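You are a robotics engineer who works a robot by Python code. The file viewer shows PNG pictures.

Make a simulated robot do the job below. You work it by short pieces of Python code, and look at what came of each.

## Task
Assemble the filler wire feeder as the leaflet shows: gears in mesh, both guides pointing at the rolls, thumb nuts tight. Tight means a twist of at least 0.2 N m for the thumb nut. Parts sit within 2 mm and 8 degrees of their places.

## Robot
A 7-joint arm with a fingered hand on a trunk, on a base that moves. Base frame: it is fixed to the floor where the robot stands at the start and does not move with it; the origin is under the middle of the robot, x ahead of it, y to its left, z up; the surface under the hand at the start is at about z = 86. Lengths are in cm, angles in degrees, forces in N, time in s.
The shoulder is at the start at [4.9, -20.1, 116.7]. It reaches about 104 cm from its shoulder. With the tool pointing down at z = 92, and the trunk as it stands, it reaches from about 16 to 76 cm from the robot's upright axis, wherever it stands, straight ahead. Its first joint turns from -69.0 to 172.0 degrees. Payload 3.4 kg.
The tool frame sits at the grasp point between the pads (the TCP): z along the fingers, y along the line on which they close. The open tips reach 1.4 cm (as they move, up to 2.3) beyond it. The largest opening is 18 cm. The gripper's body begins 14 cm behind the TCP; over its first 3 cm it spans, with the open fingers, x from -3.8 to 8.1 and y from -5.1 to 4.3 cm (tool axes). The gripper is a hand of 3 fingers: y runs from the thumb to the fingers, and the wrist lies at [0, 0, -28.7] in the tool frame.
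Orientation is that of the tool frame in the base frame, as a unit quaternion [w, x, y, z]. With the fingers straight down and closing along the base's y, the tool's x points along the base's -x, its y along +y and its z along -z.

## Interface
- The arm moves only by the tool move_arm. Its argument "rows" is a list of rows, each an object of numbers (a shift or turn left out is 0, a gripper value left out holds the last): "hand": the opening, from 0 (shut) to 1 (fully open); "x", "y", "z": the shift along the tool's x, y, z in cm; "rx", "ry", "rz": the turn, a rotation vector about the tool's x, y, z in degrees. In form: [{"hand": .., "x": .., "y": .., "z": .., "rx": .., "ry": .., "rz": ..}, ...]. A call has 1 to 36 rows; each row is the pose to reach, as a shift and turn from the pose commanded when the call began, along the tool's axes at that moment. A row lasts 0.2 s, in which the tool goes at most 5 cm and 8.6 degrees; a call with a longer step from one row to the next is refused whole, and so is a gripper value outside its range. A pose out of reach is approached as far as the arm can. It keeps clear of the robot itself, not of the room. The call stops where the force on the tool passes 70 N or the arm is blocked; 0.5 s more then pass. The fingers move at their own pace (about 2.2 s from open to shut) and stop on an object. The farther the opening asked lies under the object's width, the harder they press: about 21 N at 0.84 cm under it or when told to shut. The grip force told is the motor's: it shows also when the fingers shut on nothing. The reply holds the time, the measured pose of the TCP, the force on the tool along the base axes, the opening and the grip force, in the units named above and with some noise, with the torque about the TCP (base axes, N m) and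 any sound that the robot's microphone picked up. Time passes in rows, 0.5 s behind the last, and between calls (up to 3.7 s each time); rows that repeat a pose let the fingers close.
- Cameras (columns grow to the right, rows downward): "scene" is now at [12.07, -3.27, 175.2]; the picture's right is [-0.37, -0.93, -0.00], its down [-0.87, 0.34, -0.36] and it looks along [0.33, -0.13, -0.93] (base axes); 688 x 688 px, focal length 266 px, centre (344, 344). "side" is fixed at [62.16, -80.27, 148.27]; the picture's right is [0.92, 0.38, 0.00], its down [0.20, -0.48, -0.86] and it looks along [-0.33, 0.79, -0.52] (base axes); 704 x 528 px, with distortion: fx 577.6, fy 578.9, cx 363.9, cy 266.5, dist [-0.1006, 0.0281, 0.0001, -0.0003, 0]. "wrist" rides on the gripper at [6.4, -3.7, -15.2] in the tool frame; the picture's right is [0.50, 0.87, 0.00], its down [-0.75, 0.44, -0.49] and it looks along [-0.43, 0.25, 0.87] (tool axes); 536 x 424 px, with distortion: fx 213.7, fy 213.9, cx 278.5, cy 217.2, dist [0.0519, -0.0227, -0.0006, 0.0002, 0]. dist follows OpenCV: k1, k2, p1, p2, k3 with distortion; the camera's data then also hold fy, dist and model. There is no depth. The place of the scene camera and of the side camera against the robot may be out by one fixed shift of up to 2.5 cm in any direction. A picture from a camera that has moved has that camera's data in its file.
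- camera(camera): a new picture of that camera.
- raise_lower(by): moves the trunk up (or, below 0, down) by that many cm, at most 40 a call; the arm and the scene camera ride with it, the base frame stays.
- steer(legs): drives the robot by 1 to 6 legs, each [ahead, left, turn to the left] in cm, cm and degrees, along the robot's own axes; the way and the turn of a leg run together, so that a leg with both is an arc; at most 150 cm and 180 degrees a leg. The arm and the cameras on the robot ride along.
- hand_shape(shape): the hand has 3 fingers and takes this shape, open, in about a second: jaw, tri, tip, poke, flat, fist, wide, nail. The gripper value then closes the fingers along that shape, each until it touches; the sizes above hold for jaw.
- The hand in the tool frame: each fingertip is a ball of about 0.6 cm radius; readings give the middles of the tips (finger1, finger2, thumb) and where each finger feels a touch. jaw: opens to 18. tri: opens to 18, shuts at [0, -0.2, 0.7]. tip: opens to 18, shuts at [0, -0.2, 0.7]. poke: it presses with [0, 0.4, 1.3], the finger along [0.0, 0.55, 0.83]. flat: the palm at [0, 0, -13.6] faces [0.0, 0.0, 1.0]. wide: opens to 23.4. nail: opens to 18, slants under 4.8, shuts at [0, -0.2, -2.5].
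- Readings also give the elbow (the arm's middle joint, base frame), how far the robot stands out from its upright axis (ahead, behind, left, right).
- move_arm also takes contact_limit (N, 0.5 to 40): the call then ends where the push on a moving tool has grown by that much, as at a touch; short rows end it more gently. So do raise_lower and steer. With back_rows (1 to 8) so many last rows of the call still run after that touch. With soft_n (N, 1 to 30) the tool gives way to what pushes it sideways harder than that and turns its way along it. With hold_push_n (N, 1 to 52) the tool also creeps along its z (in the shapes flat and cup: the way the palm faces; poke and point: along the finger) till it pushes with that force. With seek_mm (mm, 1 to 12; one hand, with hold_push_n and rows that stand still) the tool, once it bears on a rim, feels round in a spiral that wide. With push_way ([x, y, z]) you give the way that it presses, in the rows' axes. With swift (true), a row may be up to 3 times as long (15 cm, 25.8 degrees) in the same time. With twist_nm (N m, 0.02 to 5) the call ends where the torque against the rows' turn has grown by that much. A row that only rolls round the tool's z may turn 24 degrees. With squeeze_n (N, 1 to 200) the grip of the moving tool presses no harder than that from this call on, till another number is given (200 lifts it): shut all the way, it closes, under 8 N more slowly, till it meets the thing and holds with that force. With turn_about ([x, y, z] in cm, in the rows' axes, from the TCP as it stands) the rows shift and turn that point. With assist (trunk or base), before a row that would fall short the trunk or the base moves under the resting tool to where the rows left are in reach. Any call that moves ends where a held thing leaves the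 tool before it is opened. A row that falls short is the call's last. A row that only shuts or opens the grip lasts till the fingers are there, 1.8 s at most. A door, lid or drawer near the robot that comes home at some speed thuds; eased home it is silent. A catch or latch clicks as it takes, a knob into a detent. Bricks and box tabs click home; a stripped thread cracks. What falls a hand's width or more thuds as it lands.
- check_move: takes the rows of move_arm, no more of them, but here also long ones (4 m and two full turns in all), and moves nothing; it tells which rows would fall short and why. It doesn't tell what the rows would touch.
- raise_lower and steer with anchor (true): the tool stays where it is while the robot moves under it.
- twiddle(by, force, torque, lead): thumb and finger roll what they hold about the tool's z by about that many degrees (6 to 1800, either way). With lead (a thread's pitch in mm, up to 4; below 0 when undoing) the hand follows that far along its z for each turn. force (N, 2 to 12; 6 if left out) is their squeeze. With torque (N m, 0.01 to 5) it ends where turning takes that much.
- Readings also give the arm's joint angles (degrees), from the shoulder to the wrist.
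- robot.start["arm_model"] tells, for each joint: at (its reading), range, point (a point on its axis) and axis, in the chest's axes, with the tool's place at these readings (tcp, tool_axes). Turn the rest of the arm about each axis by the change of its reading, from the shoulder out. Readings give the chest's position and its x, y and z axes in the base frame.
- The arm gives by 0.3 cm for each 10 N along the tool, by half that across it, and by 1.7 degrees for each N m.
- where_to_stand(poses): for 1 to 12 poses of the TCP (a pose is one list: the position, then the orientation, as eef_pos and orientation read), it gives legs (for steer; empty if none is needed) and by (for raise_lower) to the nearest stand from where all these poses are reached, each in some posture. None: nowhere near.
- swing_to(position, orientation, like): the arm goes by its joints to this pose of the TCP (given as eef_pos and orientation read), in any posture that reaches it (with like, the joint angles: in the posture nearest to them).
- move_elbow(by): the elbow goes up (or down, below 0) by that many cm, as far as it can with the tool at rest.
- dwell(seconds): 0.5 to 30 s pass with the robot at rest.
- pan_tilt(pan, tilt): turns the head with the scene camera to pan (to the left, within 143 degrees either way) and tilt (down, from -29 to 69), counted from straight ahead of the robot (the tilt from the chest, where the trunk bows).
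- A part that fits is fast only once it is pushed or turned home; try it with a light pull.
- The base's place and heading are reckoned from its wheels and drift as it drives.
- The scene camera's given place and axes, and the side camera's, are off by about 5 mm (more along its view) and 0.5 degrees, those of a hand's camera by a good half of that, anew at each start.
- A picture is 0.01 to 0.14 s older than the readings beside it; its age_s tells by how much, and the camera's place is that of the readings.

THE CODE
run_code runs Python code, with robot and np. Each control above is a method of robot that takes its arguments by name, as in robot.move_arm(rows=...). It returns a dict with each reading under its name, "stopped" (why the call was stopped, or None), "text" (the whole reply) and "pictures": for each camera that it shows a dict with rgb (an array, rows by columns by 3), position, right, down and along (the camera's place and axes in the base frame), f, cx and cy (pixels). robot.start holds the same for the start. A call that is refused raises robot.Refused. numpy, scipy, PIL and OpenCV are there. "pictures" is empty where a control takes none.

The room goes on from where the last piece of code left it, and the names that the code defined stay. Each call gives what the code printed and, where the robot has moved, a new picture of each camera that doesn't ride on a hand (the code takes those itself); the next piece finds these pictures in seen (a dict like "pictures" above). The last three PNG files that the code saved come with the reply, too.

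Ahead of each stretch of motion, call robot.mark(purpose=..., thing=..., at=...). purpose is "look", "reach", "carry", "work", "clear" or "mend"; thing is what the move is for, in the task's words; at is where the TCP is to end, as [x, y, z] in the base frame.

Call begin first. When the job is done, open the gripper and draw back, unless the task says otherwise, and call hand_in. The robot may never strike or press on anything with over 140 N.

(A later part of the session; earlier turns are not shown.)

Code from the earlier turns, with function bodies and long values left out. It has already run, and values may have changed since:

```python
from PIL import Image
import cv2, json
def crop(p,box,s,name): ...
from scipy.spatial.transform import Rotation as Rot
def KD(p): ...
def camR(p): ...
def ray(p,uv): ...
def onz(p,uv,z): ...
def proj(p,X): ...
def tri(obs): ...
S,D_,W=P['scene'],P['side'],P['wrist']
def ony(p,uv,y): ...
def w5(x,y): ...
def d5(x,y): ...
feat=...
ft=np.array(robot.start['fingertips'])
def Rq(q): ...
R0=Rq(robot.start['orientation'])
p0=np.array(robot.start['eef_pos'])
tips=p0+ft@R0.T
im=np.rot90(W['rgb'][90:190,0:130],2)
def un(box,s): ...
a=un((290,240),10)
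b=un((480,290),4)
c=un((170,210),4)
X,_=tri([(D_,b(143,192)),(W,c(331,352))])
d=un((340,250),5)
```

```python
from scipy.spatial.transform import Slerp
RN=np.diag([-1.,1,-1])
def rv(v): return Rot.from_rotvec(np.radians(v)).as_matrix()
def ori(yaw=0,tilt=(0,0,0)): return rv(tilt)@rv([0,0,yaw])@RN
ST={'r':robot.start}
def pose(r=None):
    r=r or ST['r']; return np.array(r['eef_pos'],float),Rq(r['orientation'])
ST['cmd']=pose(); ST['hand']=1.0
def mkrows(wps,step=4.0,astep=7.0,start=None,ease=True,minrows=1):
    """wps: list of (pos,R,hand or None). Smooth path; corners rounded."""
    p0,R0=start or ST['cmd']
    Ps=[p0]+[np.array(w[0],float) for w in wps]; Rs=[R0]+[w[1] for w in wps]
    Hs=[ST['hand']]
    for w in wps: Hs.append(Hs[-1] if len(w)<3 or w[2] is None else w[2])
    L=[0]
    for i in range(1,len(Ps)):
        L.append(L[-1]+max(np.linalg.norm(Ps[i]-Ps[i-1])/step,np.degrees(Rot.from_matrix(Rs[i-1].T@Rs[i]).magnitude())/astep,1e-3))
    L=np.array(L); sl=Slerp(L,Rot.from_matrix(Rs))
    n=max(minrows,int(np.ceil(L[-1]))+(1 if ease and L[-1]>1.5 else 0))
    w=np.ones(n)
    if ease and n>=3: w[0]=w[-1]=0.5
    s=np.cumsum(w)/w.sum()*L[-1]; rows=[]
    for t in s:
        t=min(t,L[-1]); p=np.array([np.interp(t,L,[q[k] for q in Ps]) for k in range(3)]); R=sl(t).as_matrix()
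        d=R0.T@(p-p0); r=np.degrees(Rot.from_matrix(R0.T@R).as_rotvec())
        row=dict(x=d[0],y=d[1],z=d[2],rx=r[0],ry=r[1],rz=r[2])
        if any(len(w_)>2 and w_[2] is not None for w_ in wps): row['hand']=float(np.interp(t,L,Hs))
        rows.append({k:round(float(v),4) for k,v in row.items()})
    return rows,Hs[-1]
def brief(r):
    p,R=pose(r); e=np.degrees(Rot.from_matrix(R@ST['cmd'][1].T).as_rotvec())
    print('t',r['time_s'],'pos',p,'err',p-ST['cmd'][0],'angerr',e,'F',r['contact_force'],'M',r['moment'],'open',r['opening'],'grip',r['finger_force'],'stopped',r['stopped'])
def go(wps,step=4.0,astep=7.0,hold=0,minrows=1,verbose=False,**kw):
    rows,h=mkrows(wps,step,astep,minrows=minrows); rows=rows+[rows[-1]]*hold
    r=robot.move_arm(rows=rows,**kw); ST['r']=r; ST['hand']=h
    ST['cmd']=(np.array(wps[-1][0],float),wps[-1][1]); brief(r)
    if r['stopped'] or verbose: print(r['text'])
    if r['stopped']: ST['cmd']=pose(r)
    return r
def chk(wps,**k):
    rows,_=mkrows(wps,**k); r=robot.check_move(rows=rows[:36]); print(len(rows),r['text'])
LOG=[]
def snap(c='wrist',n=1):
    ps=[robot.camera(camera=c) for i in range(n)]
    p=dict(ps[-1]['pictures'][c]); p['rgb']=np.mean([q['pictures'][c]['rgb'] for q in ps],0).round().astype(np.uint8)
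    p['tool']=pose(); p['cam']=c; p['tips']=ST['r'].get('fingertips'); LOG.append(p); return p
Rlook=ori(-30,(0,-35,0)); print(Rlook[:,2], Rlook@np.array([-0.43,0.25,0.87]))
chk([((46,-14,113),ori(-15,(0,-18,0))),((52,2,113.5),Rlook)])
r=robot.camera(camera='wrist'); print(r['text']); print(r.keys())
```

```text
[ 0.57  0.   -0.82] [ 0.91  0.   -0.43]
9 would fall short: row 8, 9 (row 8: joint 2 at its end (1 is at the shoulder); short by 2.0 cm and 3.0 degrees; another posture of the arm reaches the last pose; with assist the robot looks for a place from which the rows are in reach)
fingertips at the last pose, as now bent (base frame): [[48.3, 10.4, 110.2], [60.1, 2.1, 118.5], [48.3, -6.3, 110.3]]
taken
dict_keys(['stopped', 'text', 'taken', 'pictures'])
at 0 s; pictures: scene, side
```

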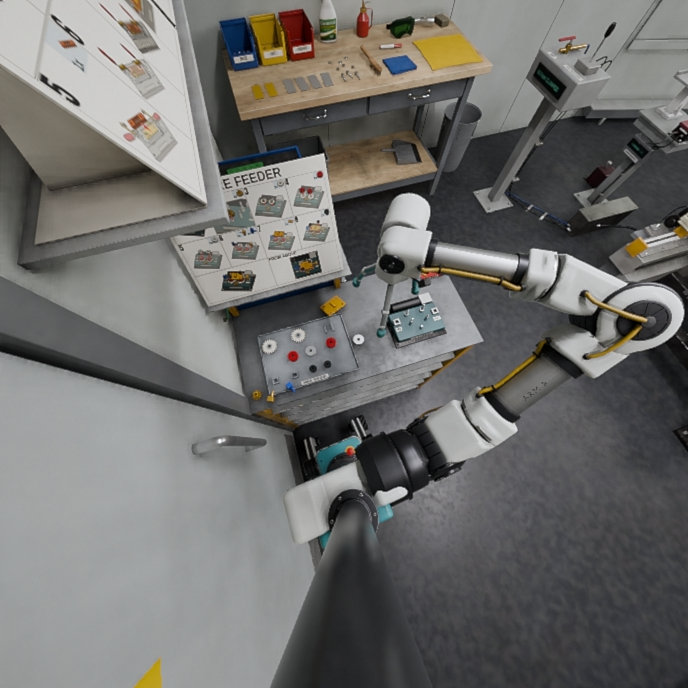

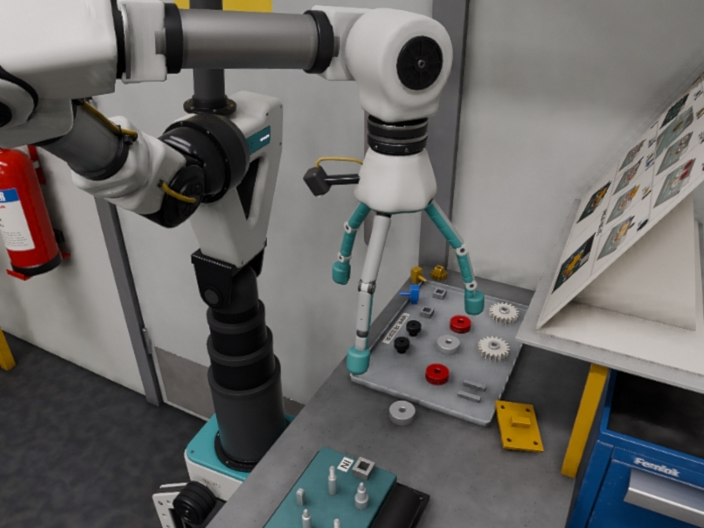

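```python
AM=robot.start['arm_model']
q_at=np.array(AM['at']);JP=np.array(AM['point']);JA=np.array(AM['axis']);JA/=np.linalg.norm(JA,axis=1)[:,None];JR=np.array(AM['range'])
def fk(q,r=None):
    r=r or ST['r']; C=np.array(r['chest axes']).T; c=np.array(r['chest position'])
    R=np.eye(3);t=np.zeros(3);pts=[]
    for i in range(7):
        pts.append(R@JP[i]+t)
        Ri=rv(JA[i]*(q[i]-q_at[i])); t=R@(JP[i]-Ri@JP[i])+t; R=R@Ri
    p=R@np.array(AM['tcp'])+t; Rt=R@np.array(AM['tool_axes']).T
    return C@p+c,C@Rt,np.array(pts)@C.T+c
print(fk(q_at))
from scipy.optimize import least_squares
def ik(p,R,q0,r=None,w=0.01):
    def f(q):
        pp,RR,_=fk(q,r); u,s,vt=np.linalg.svd(RR); RR=u@vt
        return np.r_[pp-p,np.degrees(Rot.from_matrix(RR@R.T).as_rotvec())*.5,(q-q0)*w]
    s=least_squares(f,np.clip(q0,JR[:,0]+1e-3,JR[:,1]-1e-3),bounds=(JR[:,0],JR[:,1])); return s.x,np.linalg.norm(s.fun[:6])
for name,p,R in [('look',(52,2,113.5),Rlook),('pin',(37.9,18,87),ori(0,(10,0,0))),('pinhover',(37.9,14,97),ori(0,(10,0,0))),('feeder',(42,-43,92),ori(0)),('gear2',(53,9.5,87),ori(0))]:
    q,e=ik(np.array(p),R,q_at); print(name,q,round(e,2),'elbow',fk(q)[2][3])
chk([((42,-5,103),ori(0,(5,0,0))),((38,14,97),ori(0,(10,0,0))),((37.9,18,87),ori(0,(10,0,0)))])
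chk([((50,-4,111),Rlook)])
chk([((52,0,110),ori(-30,(0,-35,0)))])
chk([((52,2,112),ori(-30,(10,-30,0)))])
```

```text
(array([ 43.89, -27.82, 110.23]), array([[-1., -0.,  0.],
       [-0.,  1., -0.],
       [-0., -0., -1.]]), array([[  4.86, -12.63, 116.78],
       [  4.86, -20.12, 116.78],
       [  6.73, -29.13, 123.75],
       [ 13.94, -48.9 , 140.87],
       [ 23.25, -41.7 , 141.66],
       [ 43.86, -27.72, 138.95],
       [ 43.87, -27.74, 133.45]]))
look [-50.53 147.    88.82 134.56  87.26 -85.88  41.59] 2.55 elbow [ 33.1  -38.38 135.75]
pin [-66.   147.    68.58 141.46  82.69 -47.66  19.78] 12.15 elbow [ 37.38 -38.57 126.44]
pinhover [-66.   147.    86.3  138.92  99.36 -63.07  16.16] 7.69 elbow [ 37.18 -38.39 127.39]
feeder [-16.02  92.48  27.15 129.27  95.37 -92.92 -49.57] 0.03 elbow [  8.67 -58.5  118.64]
gear2 [-66.   147.    69.36 124.83  92.71 -59.29  -0.24] 10.81 elbow [ 37.37 -38.55 126.48]
15 would fall short: row 9, 10, 11, 12, 13, 14, 15 (row 9: joint 1, 2 at its end (1 is at the shoulder); short by 2.6 cm and 1.0 degrees; another posture of the arm reaches the last pose; with assist the robot looks for a place from which the rows are in reach)
fingertips at the last pose, as now bent (base frame): [[29.5, 22.8, 87.2], [46.1, 22.9, 87.2], [37.8, 8.7, 84.7]]
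8 every row is in reach
fingertips at the last pose, as now bent (base frame): [[46.3, 4.3, 107.7], [58.1, -3.9, 116.0], [46.3, -12.3, 107.8]]
9 would fall short: row 9 (row 9: joint 2 at its end (1 is at the shoulder); short by 1.6 cm and 2.0 degrees; another posture of the arm reaches the last pose; with assist the robot looks for a place from which the rows are in reach)
fingertips at the last pose, as now bent (base frame): [[48.3, 8.4, 106.7], [60.1, 0.1, 115.0], [48.3, -8.3, 106.8]]
9 every row is in reach
fingertips at the last pose, as now bent (base frame): [[47.7, 10.6, 110.5], [60.5, 1.8, 116.3], [48.4, -5.8, 107.7]]
at 0 s; pictures: scene, side
```

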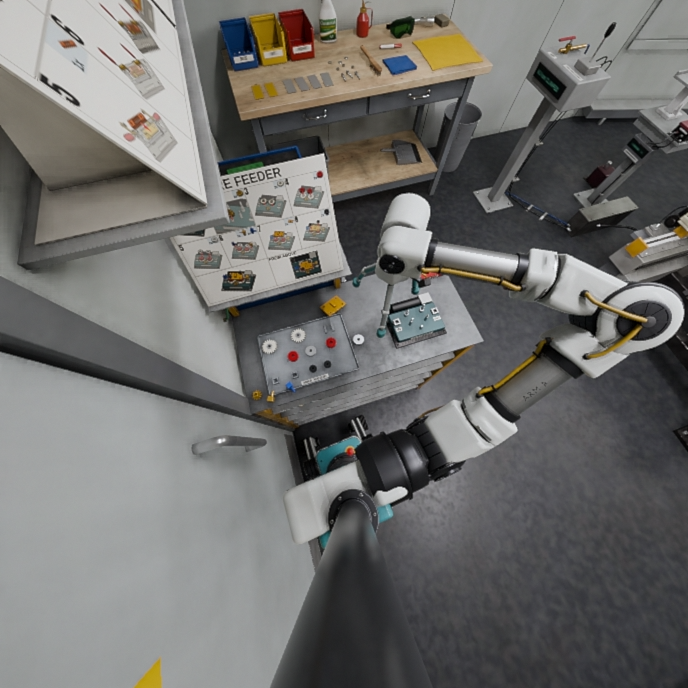

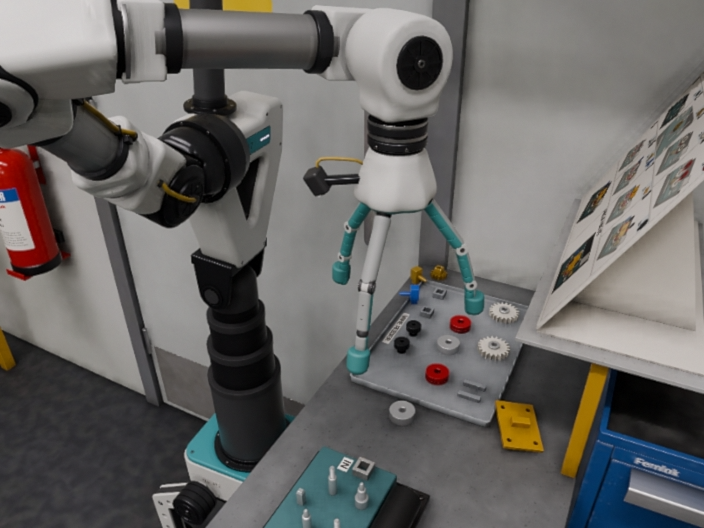

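```python
def quat(R):
    q=Rot.from_matrix(R).as_quat(); return [float(q[3]),float(q[0]),float(q[1]),float(q[2])]
T=[('look',(52,2,112),Rlook),('pin',(37.9,18,87),ori(0,(10,0,0))),('pinhover',(37.9,14,97),ori(0,(10,0,0))),('feeder',(42,-43,92),ori(0)),('OUT',(42.7,-50.4,93),ori(0)),('gear2',(53,9.5,87),ori(0)),('cover',(60.5,-17.7,88),ori(0,(0,-25,0))),('nut',(39,-7,87.5),ori(0))]
print(robot.where_to_stand(poses=[list(p)+quat(R) for n,p,R in T])['text'])
for dz in (0,10,18):
    r=dict(ST['r']); r['chest position']=np.array(r['chest position'])+[0,0,dz]
    print('dz',dz)
    for name,p,R in T:
        q,e=ik(np.array(p),R,np.array([40,60,-30,100,80,-70,-40.]),r,w=0.003); pts=fk(q,r)[2]; print('  ',name,q.round(),round(e,2),'elbow',pts[3].round(),'wrist',pts[5].round())
```

```text
legs: []
by: 0.0
dz 0
   look [ 102.   22.  -68.  132.   76. -115.   42.] 0.0 elbow [ 41. -32. 122.] wrist [ 36.   2. 136.]
   pin [  64.    3.  -69.  123.   67. -111.   17.] 0.0 elbow [ 38. -19.  98.] wrist [ 38.  13. 115.]
   pinhover [  80.    9.  -63.  127.   87. -110.   24.] 0.0 elbow [ 42. -23. 108.] wrist [ 38.   9. 125.]
   feeder [ 42.  88. -28. 129.  94. -97. -49.] 0.0 elbow [  9. -59. 116.] wrist [ 42. -43. 121.]
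   OUT [ 42.  93. -30. 120.  95. -94. -62.] 0.0 elbow [  7. -59. 119.] wrist [ 43. -50. 122.]
   gear2 [  72.    8.  -66.  103.   69. -114.   -5.] 0.0 elbow [ 41. -23. 102.] wrist [ 53.   9. 116.]
   cover [  56.   44.  -53.  127.   47. -101.  -27.] 0.0 elbow [ 29. -45. 100.] wrist [ 48. -18. 114.]
   nut [  65.   36.  -61.  142.   82. -115.    8.] 0.0 elbow [ 34. -40. 102.] wrist [ 39.  -7. 116.]
dz 10
   look [  88.   23.  -74.  137.   60. -115.   42.] 0.0 elbow [ 41. -32. 123.] wrist [ 36.   2. 136.]
   pin [  51.    5.  -74.  119.   51. -108.    7.] 0.0 elbow [ 33. -20. 100.] wrist [ 38.  13. 115.]
   pinhover [  64.    9.  -68.  128.   69. -111.   17.] 0.0 elbow [ 38. -23. 108.] wrist [ 38.   9. 125.]
   feeder [ 33.  88. -37. 129.  82. -84. -49.] 0.0 elbow [  9. -58. 125.] wrist [ 42. -43. 121.]
   OUT [ 34.  92. -38. 120.  87. -81. -61.] 0.0 elbow [  7. -59. 128.] wrist [ 43. -50. 122.]
   gear2 [  62.    8.  -69.   99.   58. -108.  -10.] 0.0 elbow [ 38. -23. 107.] wrist [ 53.   9. 116.]
   cover [ 45.  43. -56. 122.  36. -92. -29.] 0.0 elbow [ 25. -45. 105.] wrist [ 48. -18. 114.]
   nut [  48.   35.  -64.  139.   60. -114.   -2.] 0.0 elbow [ 28. -40. 103.] wrist [ 39.  -7. 116.]
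dz 18
   look [  75.   23.  -78.  137.   43. -115.   38.] 0.01 elbow [ 39. -32. 123.] wrist [ 36.   2. 136.]
   pin [  43.    6.  -76.  112.   41. -101.   -0.] 0.0 elbow [ 29. -21. 105.] wrist [ 38.  13. 115.]
   pinhover [  53.   10.  -71.  125.   55. -109.    8.] 0.0 elbow [ 34. -24. 109.] wrist [ 38.   9. 125.]
   feeder [ 26.  83. -41. 125.  73. -77. -49.] 0.0 elbow [ 10. -58. 129.] wrist [ 42. -43. 121.]
   OUT [ 27.  88. -41. 117.  79. -73. -61.] 0.0 elbow [  8. -59. 132.] wrist [ 43. -50. 122.]
   gear2 [  56.    8.  -72.   93.   51. -101.  -15.] 0.0 elbow [ 35. -22. 111.] wrist [ 53.   9. 116.]
   cover [ 38.  41. -57. 115.  28. -83. -31.] 0.0 elbow [ 23. -44. 110.] wrist [ 48. -18. 114.]
   nut [  39.   35.  -67.  132.   47. -107.   -9.] 0.0 elbow [ 24. -40. 108.] wrist [ 39.  -7. 116.]
at 0 s; pictures: scene, side
```

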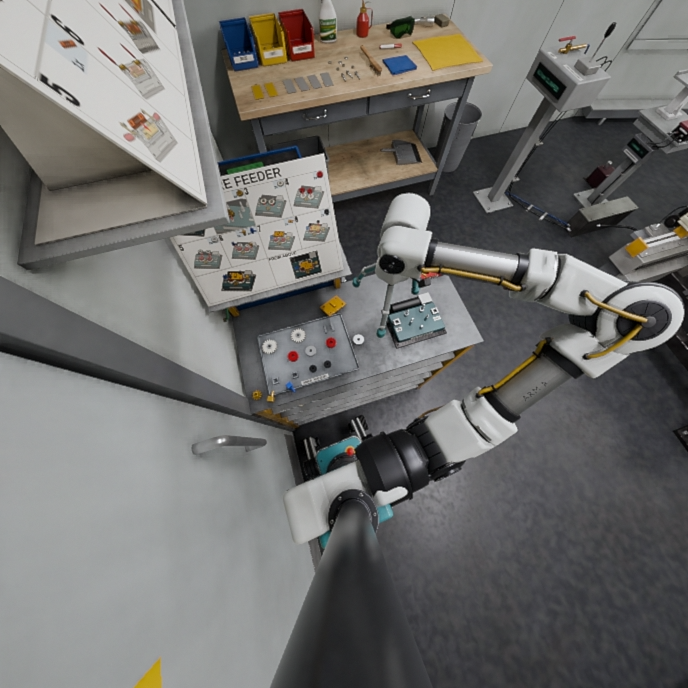

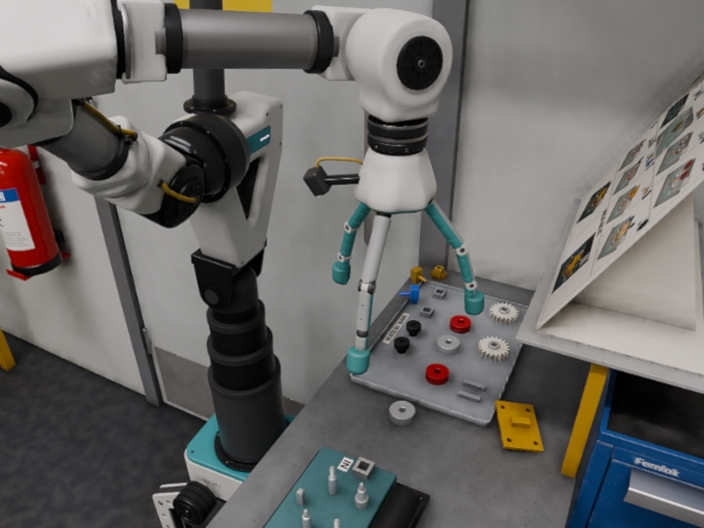

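```python
S0=snap('scene',6);D0=snap('side',6);W0=snap('wrist',6)
robot.mark(purpose="reach",thing="brass pinion gear",at=[44.2,-28.3,109.9])
r=robot.raise_lower(by=20,anchor=True); ST['r']=r; print(r['text'])
ST['cmd']=pose(r)
chk([((46,-14,113),ori(-15,(0,-18,0))),((52,2,113.5),Rlook)])
chk([((42,-5,103),ori(0,(5,0,0))),((38,14,97),ori(0,(10,0,0))),((37.9,18,87),ori(0,(10,0,0)))])
```

```text
time_s: 3.5
eef_pos: [44.14, -28.4, 109.77]
orientation: [-0.002, 0.0, 1.0, 0.001]
contact_force: [-1.0, -0.7, 0.1]
moment: [0.0, 0.02, -0.02]
opening: 17.97
finger_force: 0.1
shape: jaw
fingertips: [[8.29, 4.84, 0.73], [-8.31, 4.86, 0.68], [-0.01, -9.62, 0.71]]
joint angles: [-34.7, 130.0, 26.9, 131.2, 106.9, -59.0, -32.3]
elbow: [19.47, -48.41, 156.36]
trunk travel left (down, up): [-47.5, 6.7]
robot x, y, heading: [0.24, -0.25, 0.2]
stands out: [53.4, 25.6, 23.8, 57.8]
chest position: [0.26, -0.7, 136.71]
chest axes: [[1.0, 0.0, -0.0047], [0.0, 1.0, 0.0047], [0.0047, -0.0047, 1.0]]
head pan, tilt: [-21.5, 68.8]
9 would fall short: row 8, 9 (row 8: joint 1, 2 at its end (1 is at the shoulder); short by 3.9 cm and 5.0 degrees; another posture of the arm reaches the last pose; with assist the robot looks for a place from which the rows are in reach)
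fingertips at the last pose, as now bent (base frame): [[48.4, 10.5, 110.4], [60.1, 2.2, 118.7], [48.4, -6.1, 110.4]]
15 would fall short: row 7, 8, 9, 10, 11, 12, 13, 14, 15 (row 7: joint 1, 2 at its end (1 is at the shoulder); short by 1.1 cm and 0.0 degrees; another posture of the arm reaches the last pose; with assist the robot looks for a place from which the rows are in reach)
fingertips at the last pose, as now bent (base frame): [[29.5, 23.0, 87.2], [46.1, 23.0, 87.3], [37.9, 8.8, 84.8]]
at 3 s; pictures: scene, side
```

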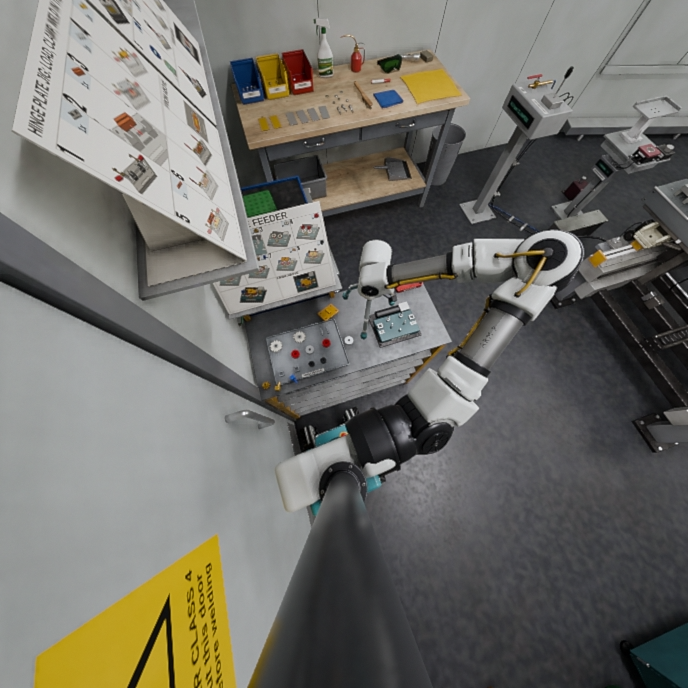

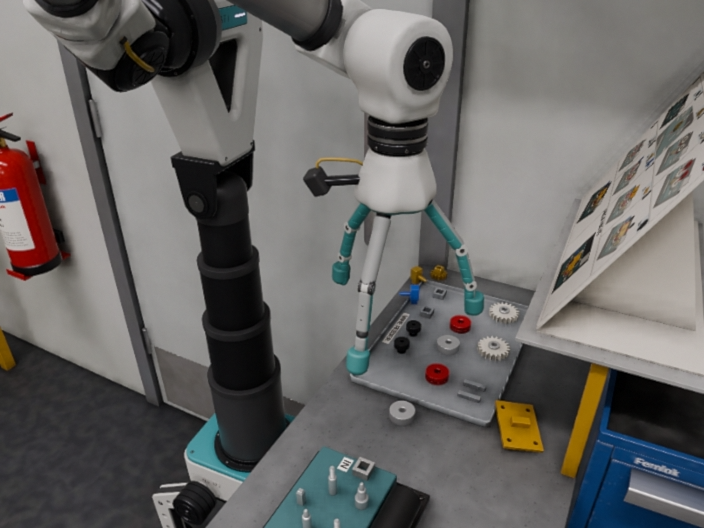

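```python
S1=snap('scene',4)
print('upper shelf corner',tri([(S0,(225,217)),(S1,(256,262))]),tri([(S0,(19,262)),(S1,(140,298))]))
qn=np.array(ST['r']['joint angles'])
for seed in ([60,40,-55,135,70,-100,30],[70,40,-40,135,80,-90,30]):
  for pl,Rl in [((51,-1,113.5),Rlook)]:
    ql,e=ik(np.array(pl),Rl,np.array(seed,float),w=0.003); print(ql,e)
    for t in np.linspace(0,1,7):
        p,R,pts=fk(qn+(ql-qn)*t); print('  ',p.round(),R[:,2].round(2),'elbow',pts[3].round(),'wrist',pts[5].round())
```

```text
upper shelf corner (array([ 46.39,   1.15, 146.68]), [0.21311869184553536, 0.21311869184553836]) (array([ 42.51,  23.01, 151.38]), [0.1286316198300129, 0.12863161983002314])
[  68.15   27.61  -76.63  136.98   41.88 -111.77   33.25] 0.0013062574362455843
   [ 44. -28. 110.] [-0. -0. -1.] elbow [ 19. -49. 156.] wrist [ 44. -28. 139.]
   [ 42. -39. 110.] [ 0.07 -0.04 -1.  ] elbow [ 10. -55. 151.] wrist [ 40. -38. 139.]
   [ 40. -42. 106.] [ 0.08 -0.   -1.  ] elbow [  5. -59. 140.] wrist [ 38. -42. 134.]
   [ 41. -36. 101.] [ 0.11  0.05 -0.99] elbow [  7. -58. 129.] wrist [ 38. -38. 130.]
   [ 46. -26. 101.] [ 0.17  0.08 -0.98] elbow [ 15. -53. 121.] wrist [ 41. -28. 129.]
   [ 50. -13. 105.] [ 0.32  0.04 -0.95] elbow [ 26. -45. 120.] wrist [ 40. -14. 132.]
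   [ 51.  -1. 114.] [ 0.57  0.   -0.82] elbow [ 35. -35. 124.] wrist [ 35.  -1. 137.]
[  70.48   28.41  -78.71  137.15   43.24 -110.11   34.92] 0.0019218094896380827
   [ 44. -28. 110.] [-0. -0. -1.] elbow [ 19. -49. 156.] wrist [ 44. -28. 139.]
   [ 42. -39. 110.] [ 0.07 -0.04 -1.  ] elbow [ 10. -55. 151.] wrist [ 40. -38. 139.]
   [ 40. -42. 106.] [ 0.09  0.01 -1.  ] elbow [  5. -59. 140.] wrist [ 37. -42. 135.]
   [ 41. -36. 101.] [ 0.11  0.07 -0.99] elbow [  7. -58. 129.] wrist [ 38. -38. 130.]
   [ 46. -25. 101.] [ 0.17  0.09 -0.98] elbow [ 15. -53. 122.] wrist [ 41. -28. 129.]
   [ 50. -13. 105.] [ 0.32  0.05 -0.95] elbow [ 26. -46. 120.] wrist [ 40. -14. 133.]
   [ 51.  -1. 114.] [ 0.57  0.   -0.82] elbow [ 35. -36. 125.] wrist [ 35.  -1. 137.]
at 3 s; pictures: none, as the robot has not moved
```

```python
pA=np.array([46,-9,114.]);RA=ori(-25,(0,-28,0))
ql,e=ik(pA,RA,np.array([60,45,-55,135,60,-100,20.]),w=0.003); print(ql,e)
for t in np.linspace(0,1,11):
    p,R,pts=fk(qn+(ql-qn)*t); tp=p+ft@R.T; print('  ',p.round(),'maxx tip',tp[np.argmax(tp[:,0])].round(1),'minz',tp[:,2].min().round(1),'elbow',pts[3].round(),'wrist',pts[5].round())
```

```text
[  64.08   37.34  -64.11  144.     56.42 -115.     24.59] 1.53180769567711
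   [ 44. -28. 110.] maxx tip [ 52.1 -23.1 109.4] minz 109.3 elbow [ 19. -49. 156.] wrist [ 44. -28. 139.]
   [ 43. -35. 111.] maxx tip [ 51.7 -31.8 110.6] minz 109.8 elbow [ 13. -53. 154.] wrist [ 42. -34. 140.]
   [ 41. -39. 110.] maxx tip [ 50.2 -37.7 110.2] minz 109.2 elbow [  9. -56. 150.] wrist [ 39. -38. 139.]
   [ 39. -41. 109.] maxx tip [ 48.7 -40.4 108.6] minz 107.6 elbow [  6. -58. 145.] wrist [ 37. -40. 137.]
   [ 38. -40. 107.] maxx tip [ 48.  -40.2 106.4] minz 105.4 elbow [  5. -59. 138.] wrist [ 37. -40. 135.]
   [ 39. -36. 105.] maxx tip [ 48.5 -37.5 104.7] minz 103.2 elbow [  6. -58. 132.] wrist [ 37. -38. 133.]
   [ 40. -32. 104.] maxx tip [ 50.  -32.9 104. ] minz 102.1 elbow [  9. -57. 127.] wrist [ 38. -34. 132.]
   [ 42. -26. 104.] maxx tip [ 52.  -27.1 105. ] minz 102.4 elbow [ 14. -54. 123.] wrist [ 38. -28. 133.]
   [ 44. -20. 106.] maxx tip [ 54.  -20.6 107.7] minz 104.2 elbow [ 20. -51. 121.] wrist [ 39. -22. 134.]
   [ 46. -14. 110.] maxx tip [ 55.5 -14.1 112. ] minz 107.3 elbow [ 26. -46. 122.] wrist [ 37. -15. 137.]
   [ 47.  -9. 114.] maxx tip [ 56.1  -7.7 117.6] minz 110.8 elbow [ 32. -41. 124.] wrist [ 34.  -8. 140.]
at 3 s; pictures: none, as the robot has not moved
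```

```python
r=robot.move_elbow(by=-28); ST['r']=r; print(r['text']); ST['cmd']=pose(r)
chk([((46,-14,113),ori(-15,(0,-18,0))),((52,2,113.5),Rlook)])
chk([((42,-5,103),ori(0,(5,0,0))),((38,14,97),ori(0,(10,0,0))),((37.9,18,87),ori(0,(10,0,0)))])
```

```text
time_s: 5.2
eef_pos: [44.05, -28.25, 109.89]
orientation: [-0.001, 0.0, 1.0, 0.001]
contact_force: [-0.1, -0.1, 0.8]
moment: [0.0, -0.02, 0.01]
opening: 17.97
finger_force: 0.1
shape: jaw
fingertips: [[8.29, 4.84, 0.73], [-8.31, 4.86, 0.68], [-0.01, -9.62, 0.71]]
joint angles: [-65.9, 113.0, 66.2, 131.6, 95.8, -83.0, -27.7]
elbow: [18.67, -54.18, 142.75]
out of reach, approached as far as the arm can: row 1
trunk travel left (down, up): [-47.5, 6.7]
robot x, y, heading: [0.24, -0.25, 0.2]
stands out: [53.4, 25.6, 23.8, 62.7]
chest position: [0.39, -0.76, 136.89]
chest axes: [[1.0, 0.0, -0.0045], [0.0001, 1.0, 0.0051], [0.0045, -0.0051, 1.0]]
head pan, tilt: [-21.5, 68.8]
9 would fall short: row 8, 9 (row 8: joint 1, 2 at its end (1 is at the shoulder); short by 3.8 cm and 5.0 degrees; another posture of the arm reaches the last pose; with assist the robot looks for a place from which the rows are in reach)
fingertips at the last pose, as now bent (base frame): [[48.4, 10.4, 110.2], [60.2, 2.1, 118.5], [48.4, -6.3, 110.3]]
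15 would fall short: row 7, 8, 9, 10, 11, 12, 13, 14, 15 (row 7: joint 1, 2 at its end (1 is at the shoulder); short by 1.1 cm and 0.0 degrees; another posture of the arm reaches the last pose; with assist the robot looks for a place from which the rows are in reach)
fingertips at the last pose, as now bent (base frame): [[29.6, 22.8, 87.2], [46.2, 22.9, 87.2], [37.9, 8.7, 84.7]]
at 5 s; pictures: scene, side
```

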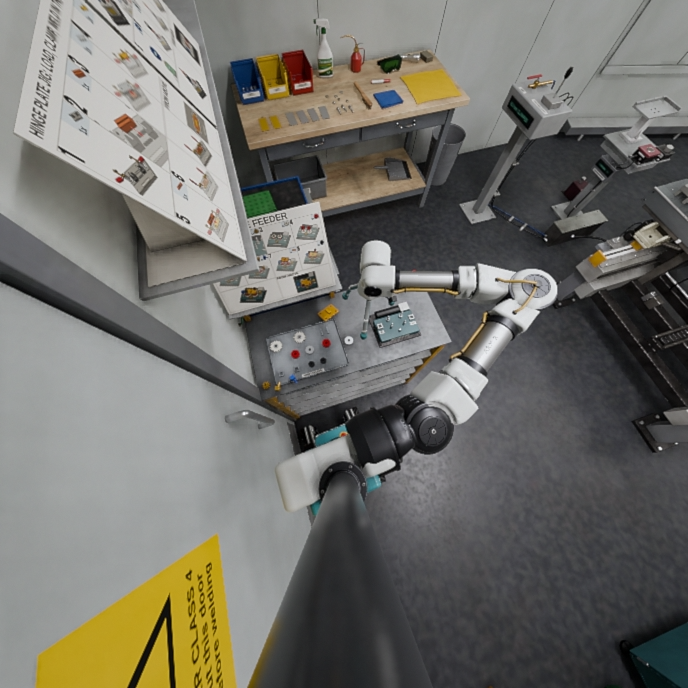

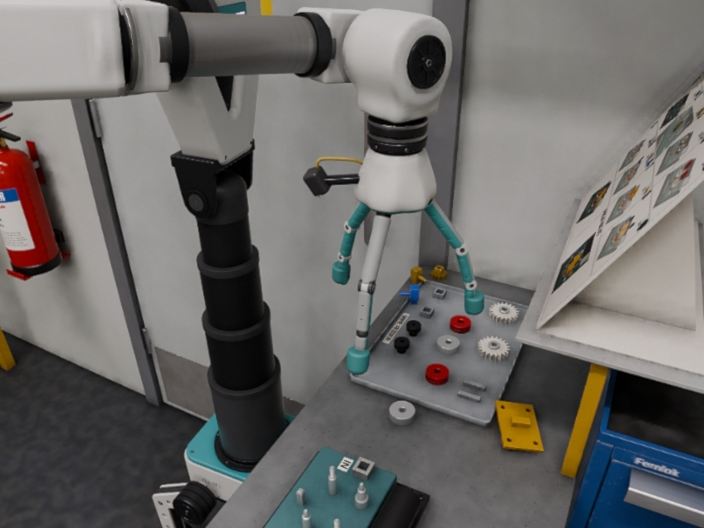

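```python
qn=np.array(ST['r']['joint angles'])
def shelf_d(P):
    # distance of points to the leaflet shelf / leaflet (approx)
    P=np.atleast_2d(P); xe=58.3+(P[:,1]+23.8)*0.07
    dx=np.maximum(xe-P[:,0],0); dy=np.maximum(-24-P[:,1],0); dz=np.maximum(np.maximum(P[:,2]-106.5,104.5-P[:,2]),0)
    d1=np.sqrt(dx**2+dy**2+dz**2)
    dn=np.maximum(((xe+2.2+(P[:,2]-106.5)*0.51)-P[:,0])*0.89,0); d2=np.where(P[:,2]>106.5,np.sqrt(dn**2+dy**2),99)
    return np.minimum(d1,d2)
for pA,RA in [((49,-3,113),ori(-25,(0,-28,0))),((50,-1,114),Rlook),((47,0,114),ori(-30,(0,-25,0))),((46,-4,113),ori(-20,(0,-15,0))),((48,2,113),ori(-30,(0,-25,0)))]:
    ql,e=ik(np.array(pA),RA,np.array([60,45,-55,135,60,-100,20.]),w=0.003); out=[]
    for t in np.linspace(0,1,41):
        p,R,pts=fk(qn+(ql-qn)*t); tp=p+ft@R.T; out.append([shelf_d(tp).min(),tp[:,2].min(),p[0],p[1],p[2]])
    out=np.array(out); print(pA,ql.round(),round(e,2),'min shelf',out[:,0].min().round(1),'minz',out[:,1].min().round(1)); print(out[::5,2:].round().tolist())
```

```text
(49, -3, 113) [  66.   29.  -70.  138.   51. -114.   27.] 0.0 min shelf 2.2 minz 99.3
[[44.0, -28.0, 110.0], [42.0, -38.0, 111.0], [39.0, -44.0, 109.0], [38.0, -44.0, 106.0], [39.0, -39.0, 102.0], [42.0, -31.0, 101.0], [45.0, -21.0, 103.0], [48.0, -11.0, 107.0], [49.0, -3.0, 113.0]]
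(50, -1, 114) [  66.   26.  -75.  139.   41. -115.   33.] 0.0 min shelf 1.5 minz 98.3
[[44.0, -28.0, 110.0], [42.0, -39.0, 111.0], [39.0, -45.0, 109.0], [38.0, -45.0, 105.0], [39.0, -40.0, 101.0], [43.0, -31.0, 100.0], [47.0, -20.0, 103.0], [49.0, -10.0, 108.0], [50.0, -1.0, 114.0]]
(47, 0, 114) [  71.   25.  -72.  137.   58. -115.   38.] 0.0 min shelf 3.7 minz 99.5
[[44.0, -28.0, 110.0], [42.0, -38.0, 111.0], [39.0, -43.0, 109.0], [37.0, -43.0, 105.0], [39.0, -37.0, 102.0], [42.0, -27.0, 102.0], [45.0, -17.0, 104.0], [47.0, -7.0, 109.0], [47.0, -0.0, 114.0]]
(46, -4, 113) [  68.   30.  -64.  136.   70. -115.   23.] 0.0 min shelf 4.7 minz 100.8
[[44.0, -28.0, 110.0], [42.0, -38.0, 111.0], [39.0, -43.0, 110.0], [37.0, -42.0, 107.0], [38.0, -37.0, 104.0], [40.0, -29.0, 103.0], [43.0, -20.0, 105.0], [45.0, -11.0, 108.0], [46.0, -4.0, 113.0]]
(48, 2, 113) [  69.   22.  -73.  134.   55. -115.   37.] 0.0 min shelf 2.6 minz 97.9
[[44.0, -28.0, 110.0], [42.0, -39.0, 111.0], [39.0, -44.0, 108.0], [38.0, -43.0, 104.0], [39.0, -37.0, 101.0], [42.0, -27.0, 100.0], [46.0, -16.0, 103.0], [48.0, -6.0, 107.0], [48.0, 2.0, 113.0]]
at 5 s; pictures: none, as the robot has not moved
```

```python
pA=np.array([47,0,114.]);RA=ori(-30,(0,-25,0))
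ql,e=ik(pA,RA,np.array([60,45,-55,135,60,-100,20.]),w=0.003)
robot.mark(purpose="look",thing="leaflet",at=pA.tolist())
r=robot.swing_to(position=pA.tolist(),orientation=quat(RA),like=ql.round(1).tolist()); ST['r']=r; ST['cmd']=(pA,RA); print(r['text'])
WL=snap('wrist',6)
Image.fromarray(cv2.resize(np.rot90(WL['rgb'],2),None,fx=2.5,fy=2.5,interpolation=cv2.INTER_CUBIC)).save('a.png')
```

```text
time_s: 12.1
eef_pos: [46.95, -0.06, 113.95]
orientation: [0.209, 0.254, 0.943, 0.058]
contact_force: [-0.7, 0.1, -0.9]
moment: [-0.02, 0.0, 0.02]
opening: 17.97
finger_force: 0.0
shape: jaw
fingertips: [[8.29, 4.84, 0.73], [-8.31, 4.86, 0.68], [-0.01, -9.62, 0.71]]
joint angles: [85.9, 29.0, -85.1, 138.2, 65.4, -102.3, 45.4]
elbow: [37.11, -36.11, 134.71]
trunk travel left (down, up): [-47.5, 6.7]
robot x, y, heading: [0.24, -0.25, 0.2]
stands out: [56.9, 25.6, 23.8, 43.2]
chest position: [0.3, -0.45, 136.87]
chest axes: [[1.0, 0.0, -0.0051], [0.0, 1.0, 0.003], [0.0051, -0.003, 1.0]]
head pan, tilt: [-21.5, 68.8]
at 12 s; pictures: scene, side, a.png
```

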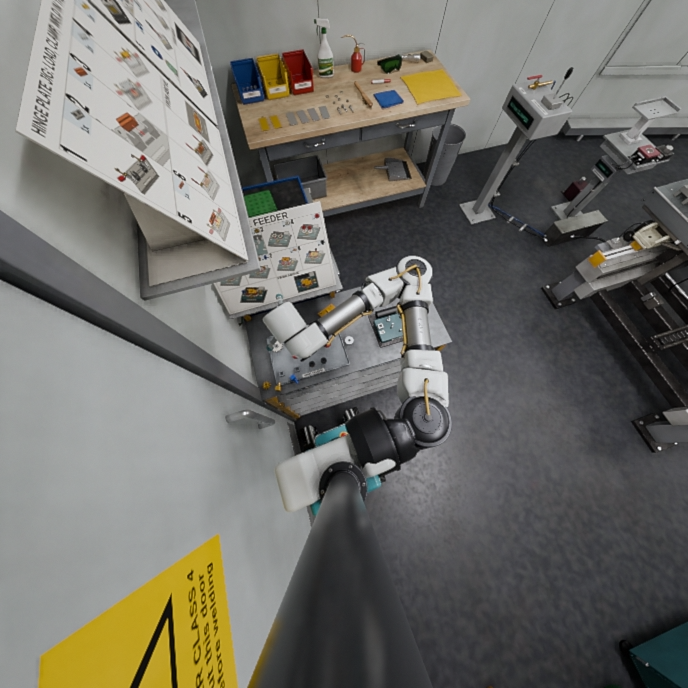

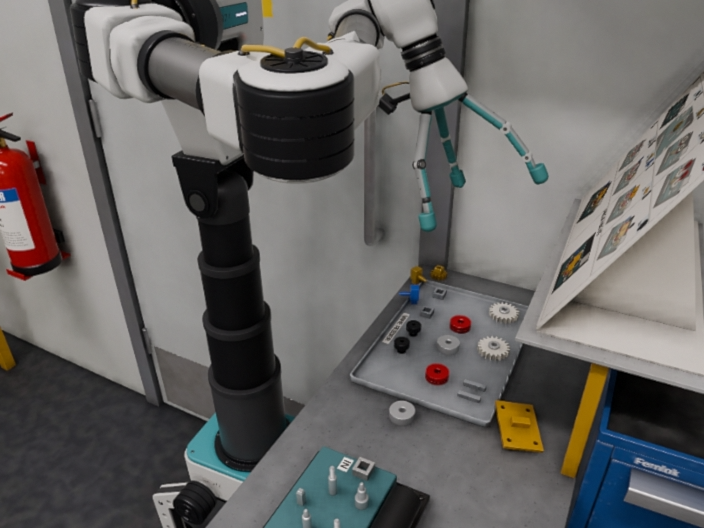

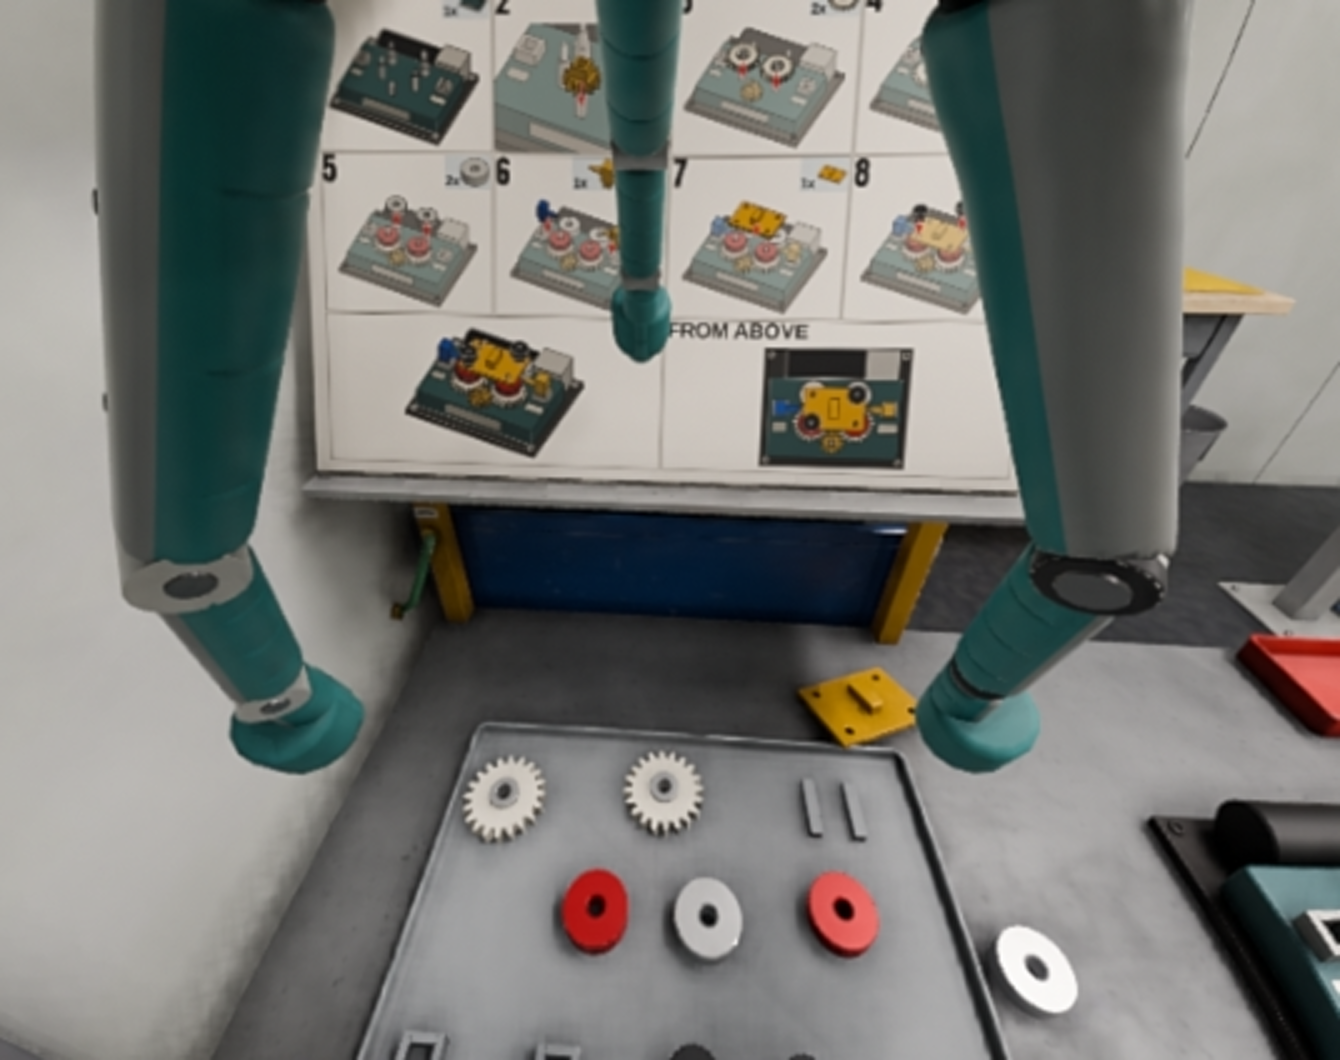

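```python
im=np.ascontiguousarray(np.rot90(WL['rgb'],2))
crop(im,(125,0,275,128),8,'a.png');crop(im,(260,0,410,128),8,'b.png');crop(im,(150,122,380,192),6,'c.png')
```

```text
at 12 s; pictures: a.png, b.png, c.png
```

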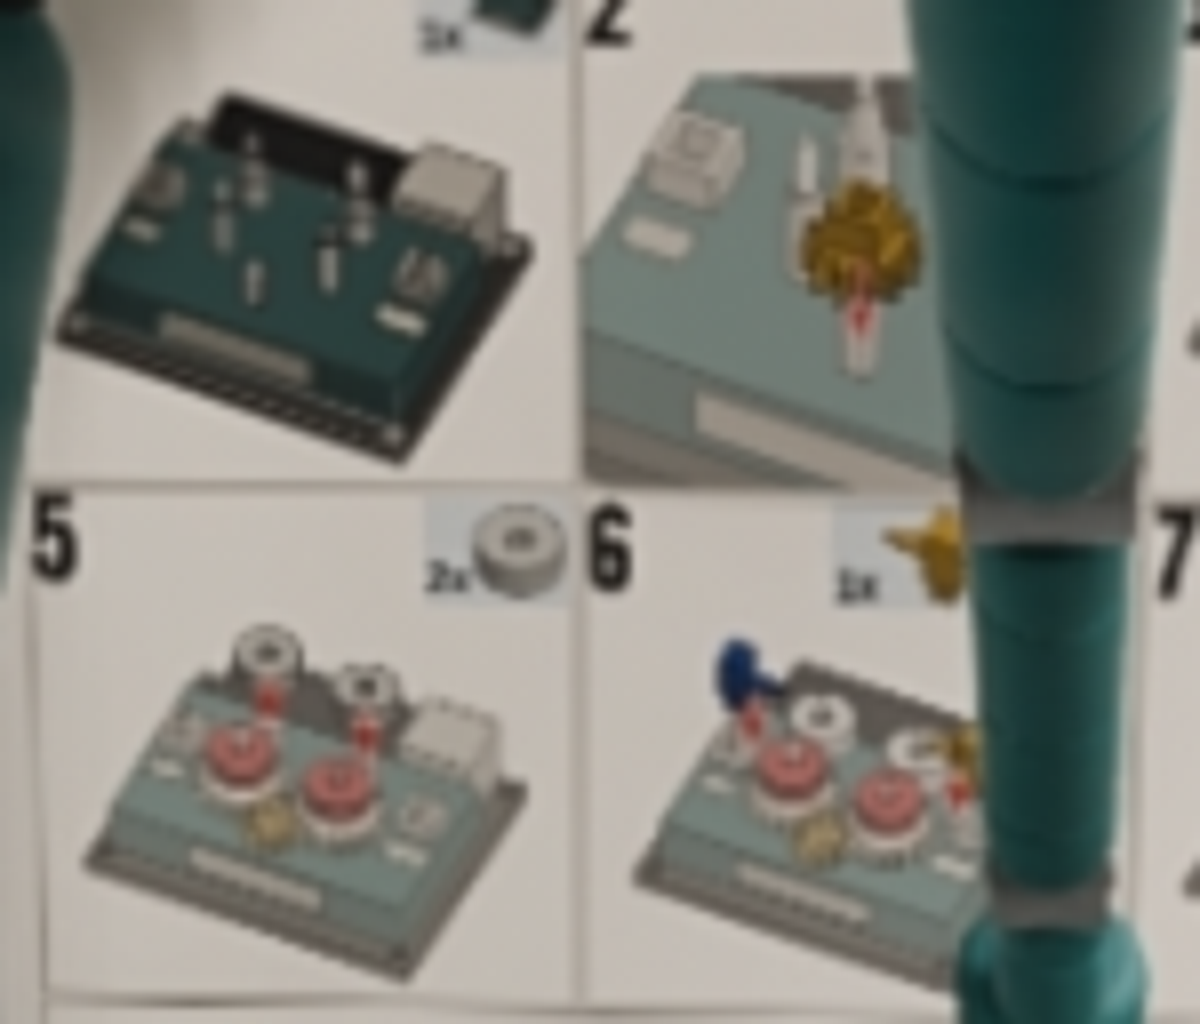

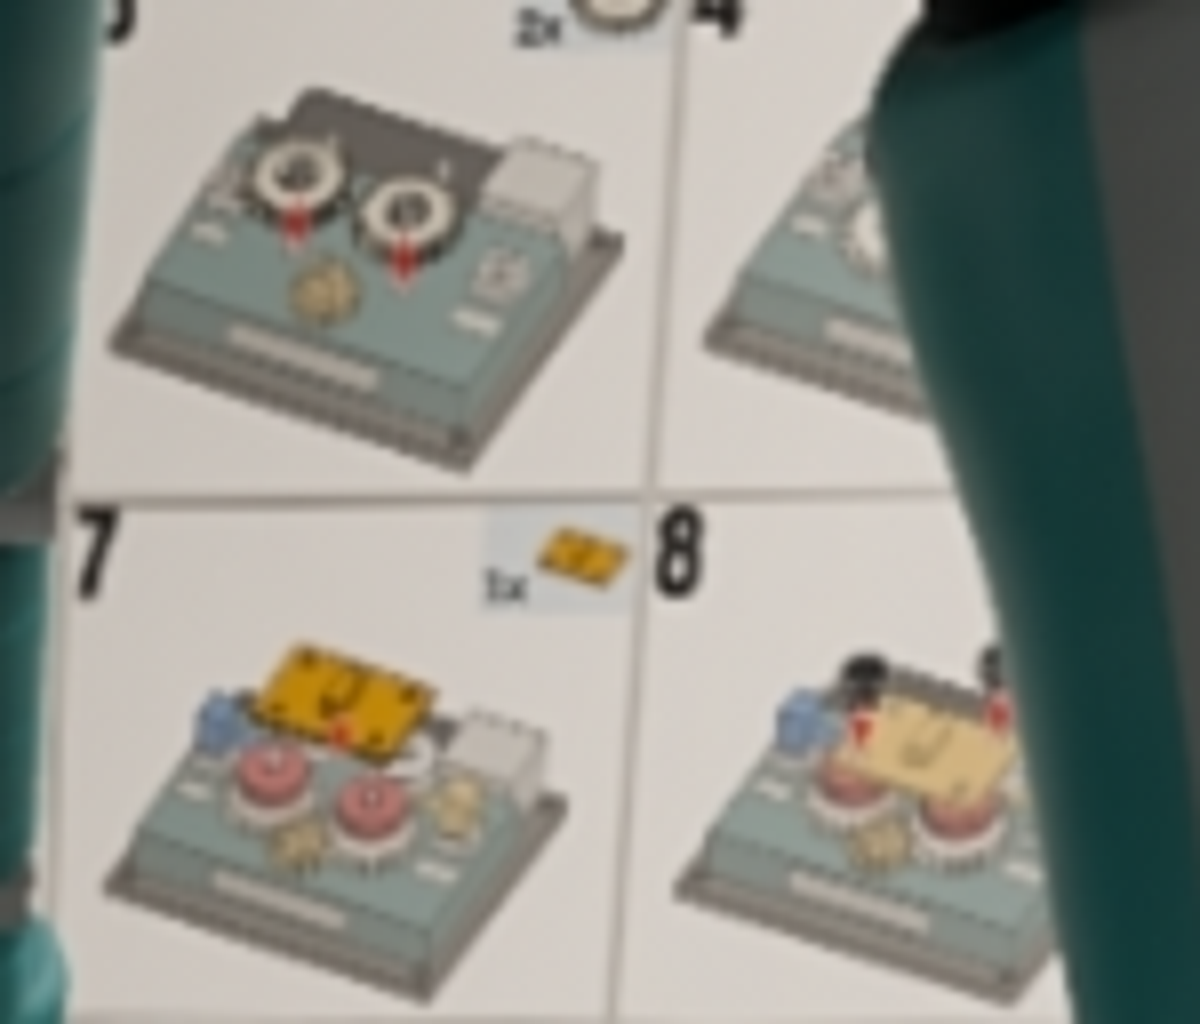

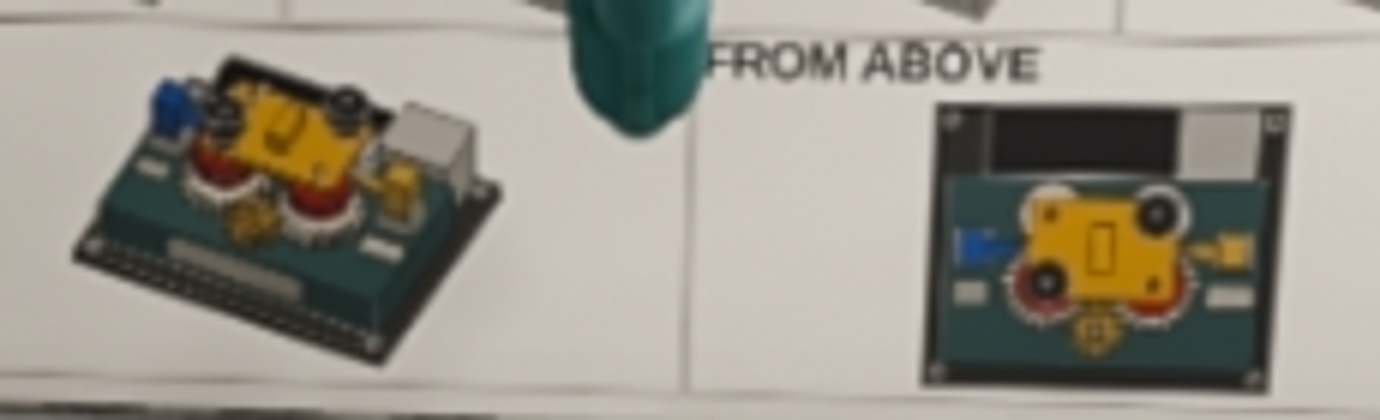

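```python
robot.mark(purpose="reach",thing="brass pinion gear",at=[37.8,15.0,94.5])
r=robot.hand_shape(shape="tip"); ST['r']=r; print(r['fingertips'],r['opening'])
wps=[((43.5,5,108),ori(-18,(4,-14,0)),0.26),((37.8,15.0,94.5),ori(-3,(10,0,0)),0.26)]
chk(wps,step=2.8,astep=5)
r=go(wps,step=2.8,astep=5,verbose=True)
W1=snap('wrist',6);D1=snap('side',4)
crop(W1,(0,0,536,424),2.5,'a.png');crop(D1,(340,60,540,330),4,'b.png')
```

```text
[[8.29, 4.84, 0.73], [-8.31, 4.86, 0.68], [-0.01, -9.62, 0.71]] 17.97
11 every row is in reach
fingertips at the last pose, as now bent (base frame): [[29.8, 20.3, 94.7], [46.3, 19.4, 94.6], [37.3, 5.7, 92.1]]
t 15.8 pos [37.9  15.03 94.54] err [0.1  0.03 0.04] angerr [-0.13 -0.03  0.01] F [-0.1, 0.0, 0.2] M [0.02, -0.01, 0.01] open 4.59 grip 0.0 stopped None
time_s: 15.8
eef_pos: [37.9, 15.03, 94.54]
orientation: [-0.002, 0.026, 0.996, 0.086]
contact_force: [-0.1, 0.0, 0.2]
moment: [0.02, -0.01, 0.01]
opening: 4.59
finger_force: 0.0
shape: tip
fingertips: [[2.46, 1.53, 0.67], [-2.5, 1.56, 0.76], [0.04, -3.06, 0.65]]
joint angles: [69.5, 14.2, -94.9, 118.8, 65.0, -81.8, 18.4]
elbow: [37.52, -26.33, 122.92]
joints allow a turn about the tool's z of: [180.0, -200.0]
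trunk travel left (down, up): [-47.5, 6.7]
robot x, y, heading: [0.24, -0.25, 0.2]
stands out: [45.7, 25.6, 23.8, 33.3]
chest position: [0.43, -0.35, 136.78]
chest axes: [[1.0, 0.0, -0.0052], [0.0, 1.0, 0.0021], [0.0052, -0.0021, 1.0]]
head pan, tilt: [-21.5, 68.8]
at 16 s; pictures: scene, side, a.png, b.png
```

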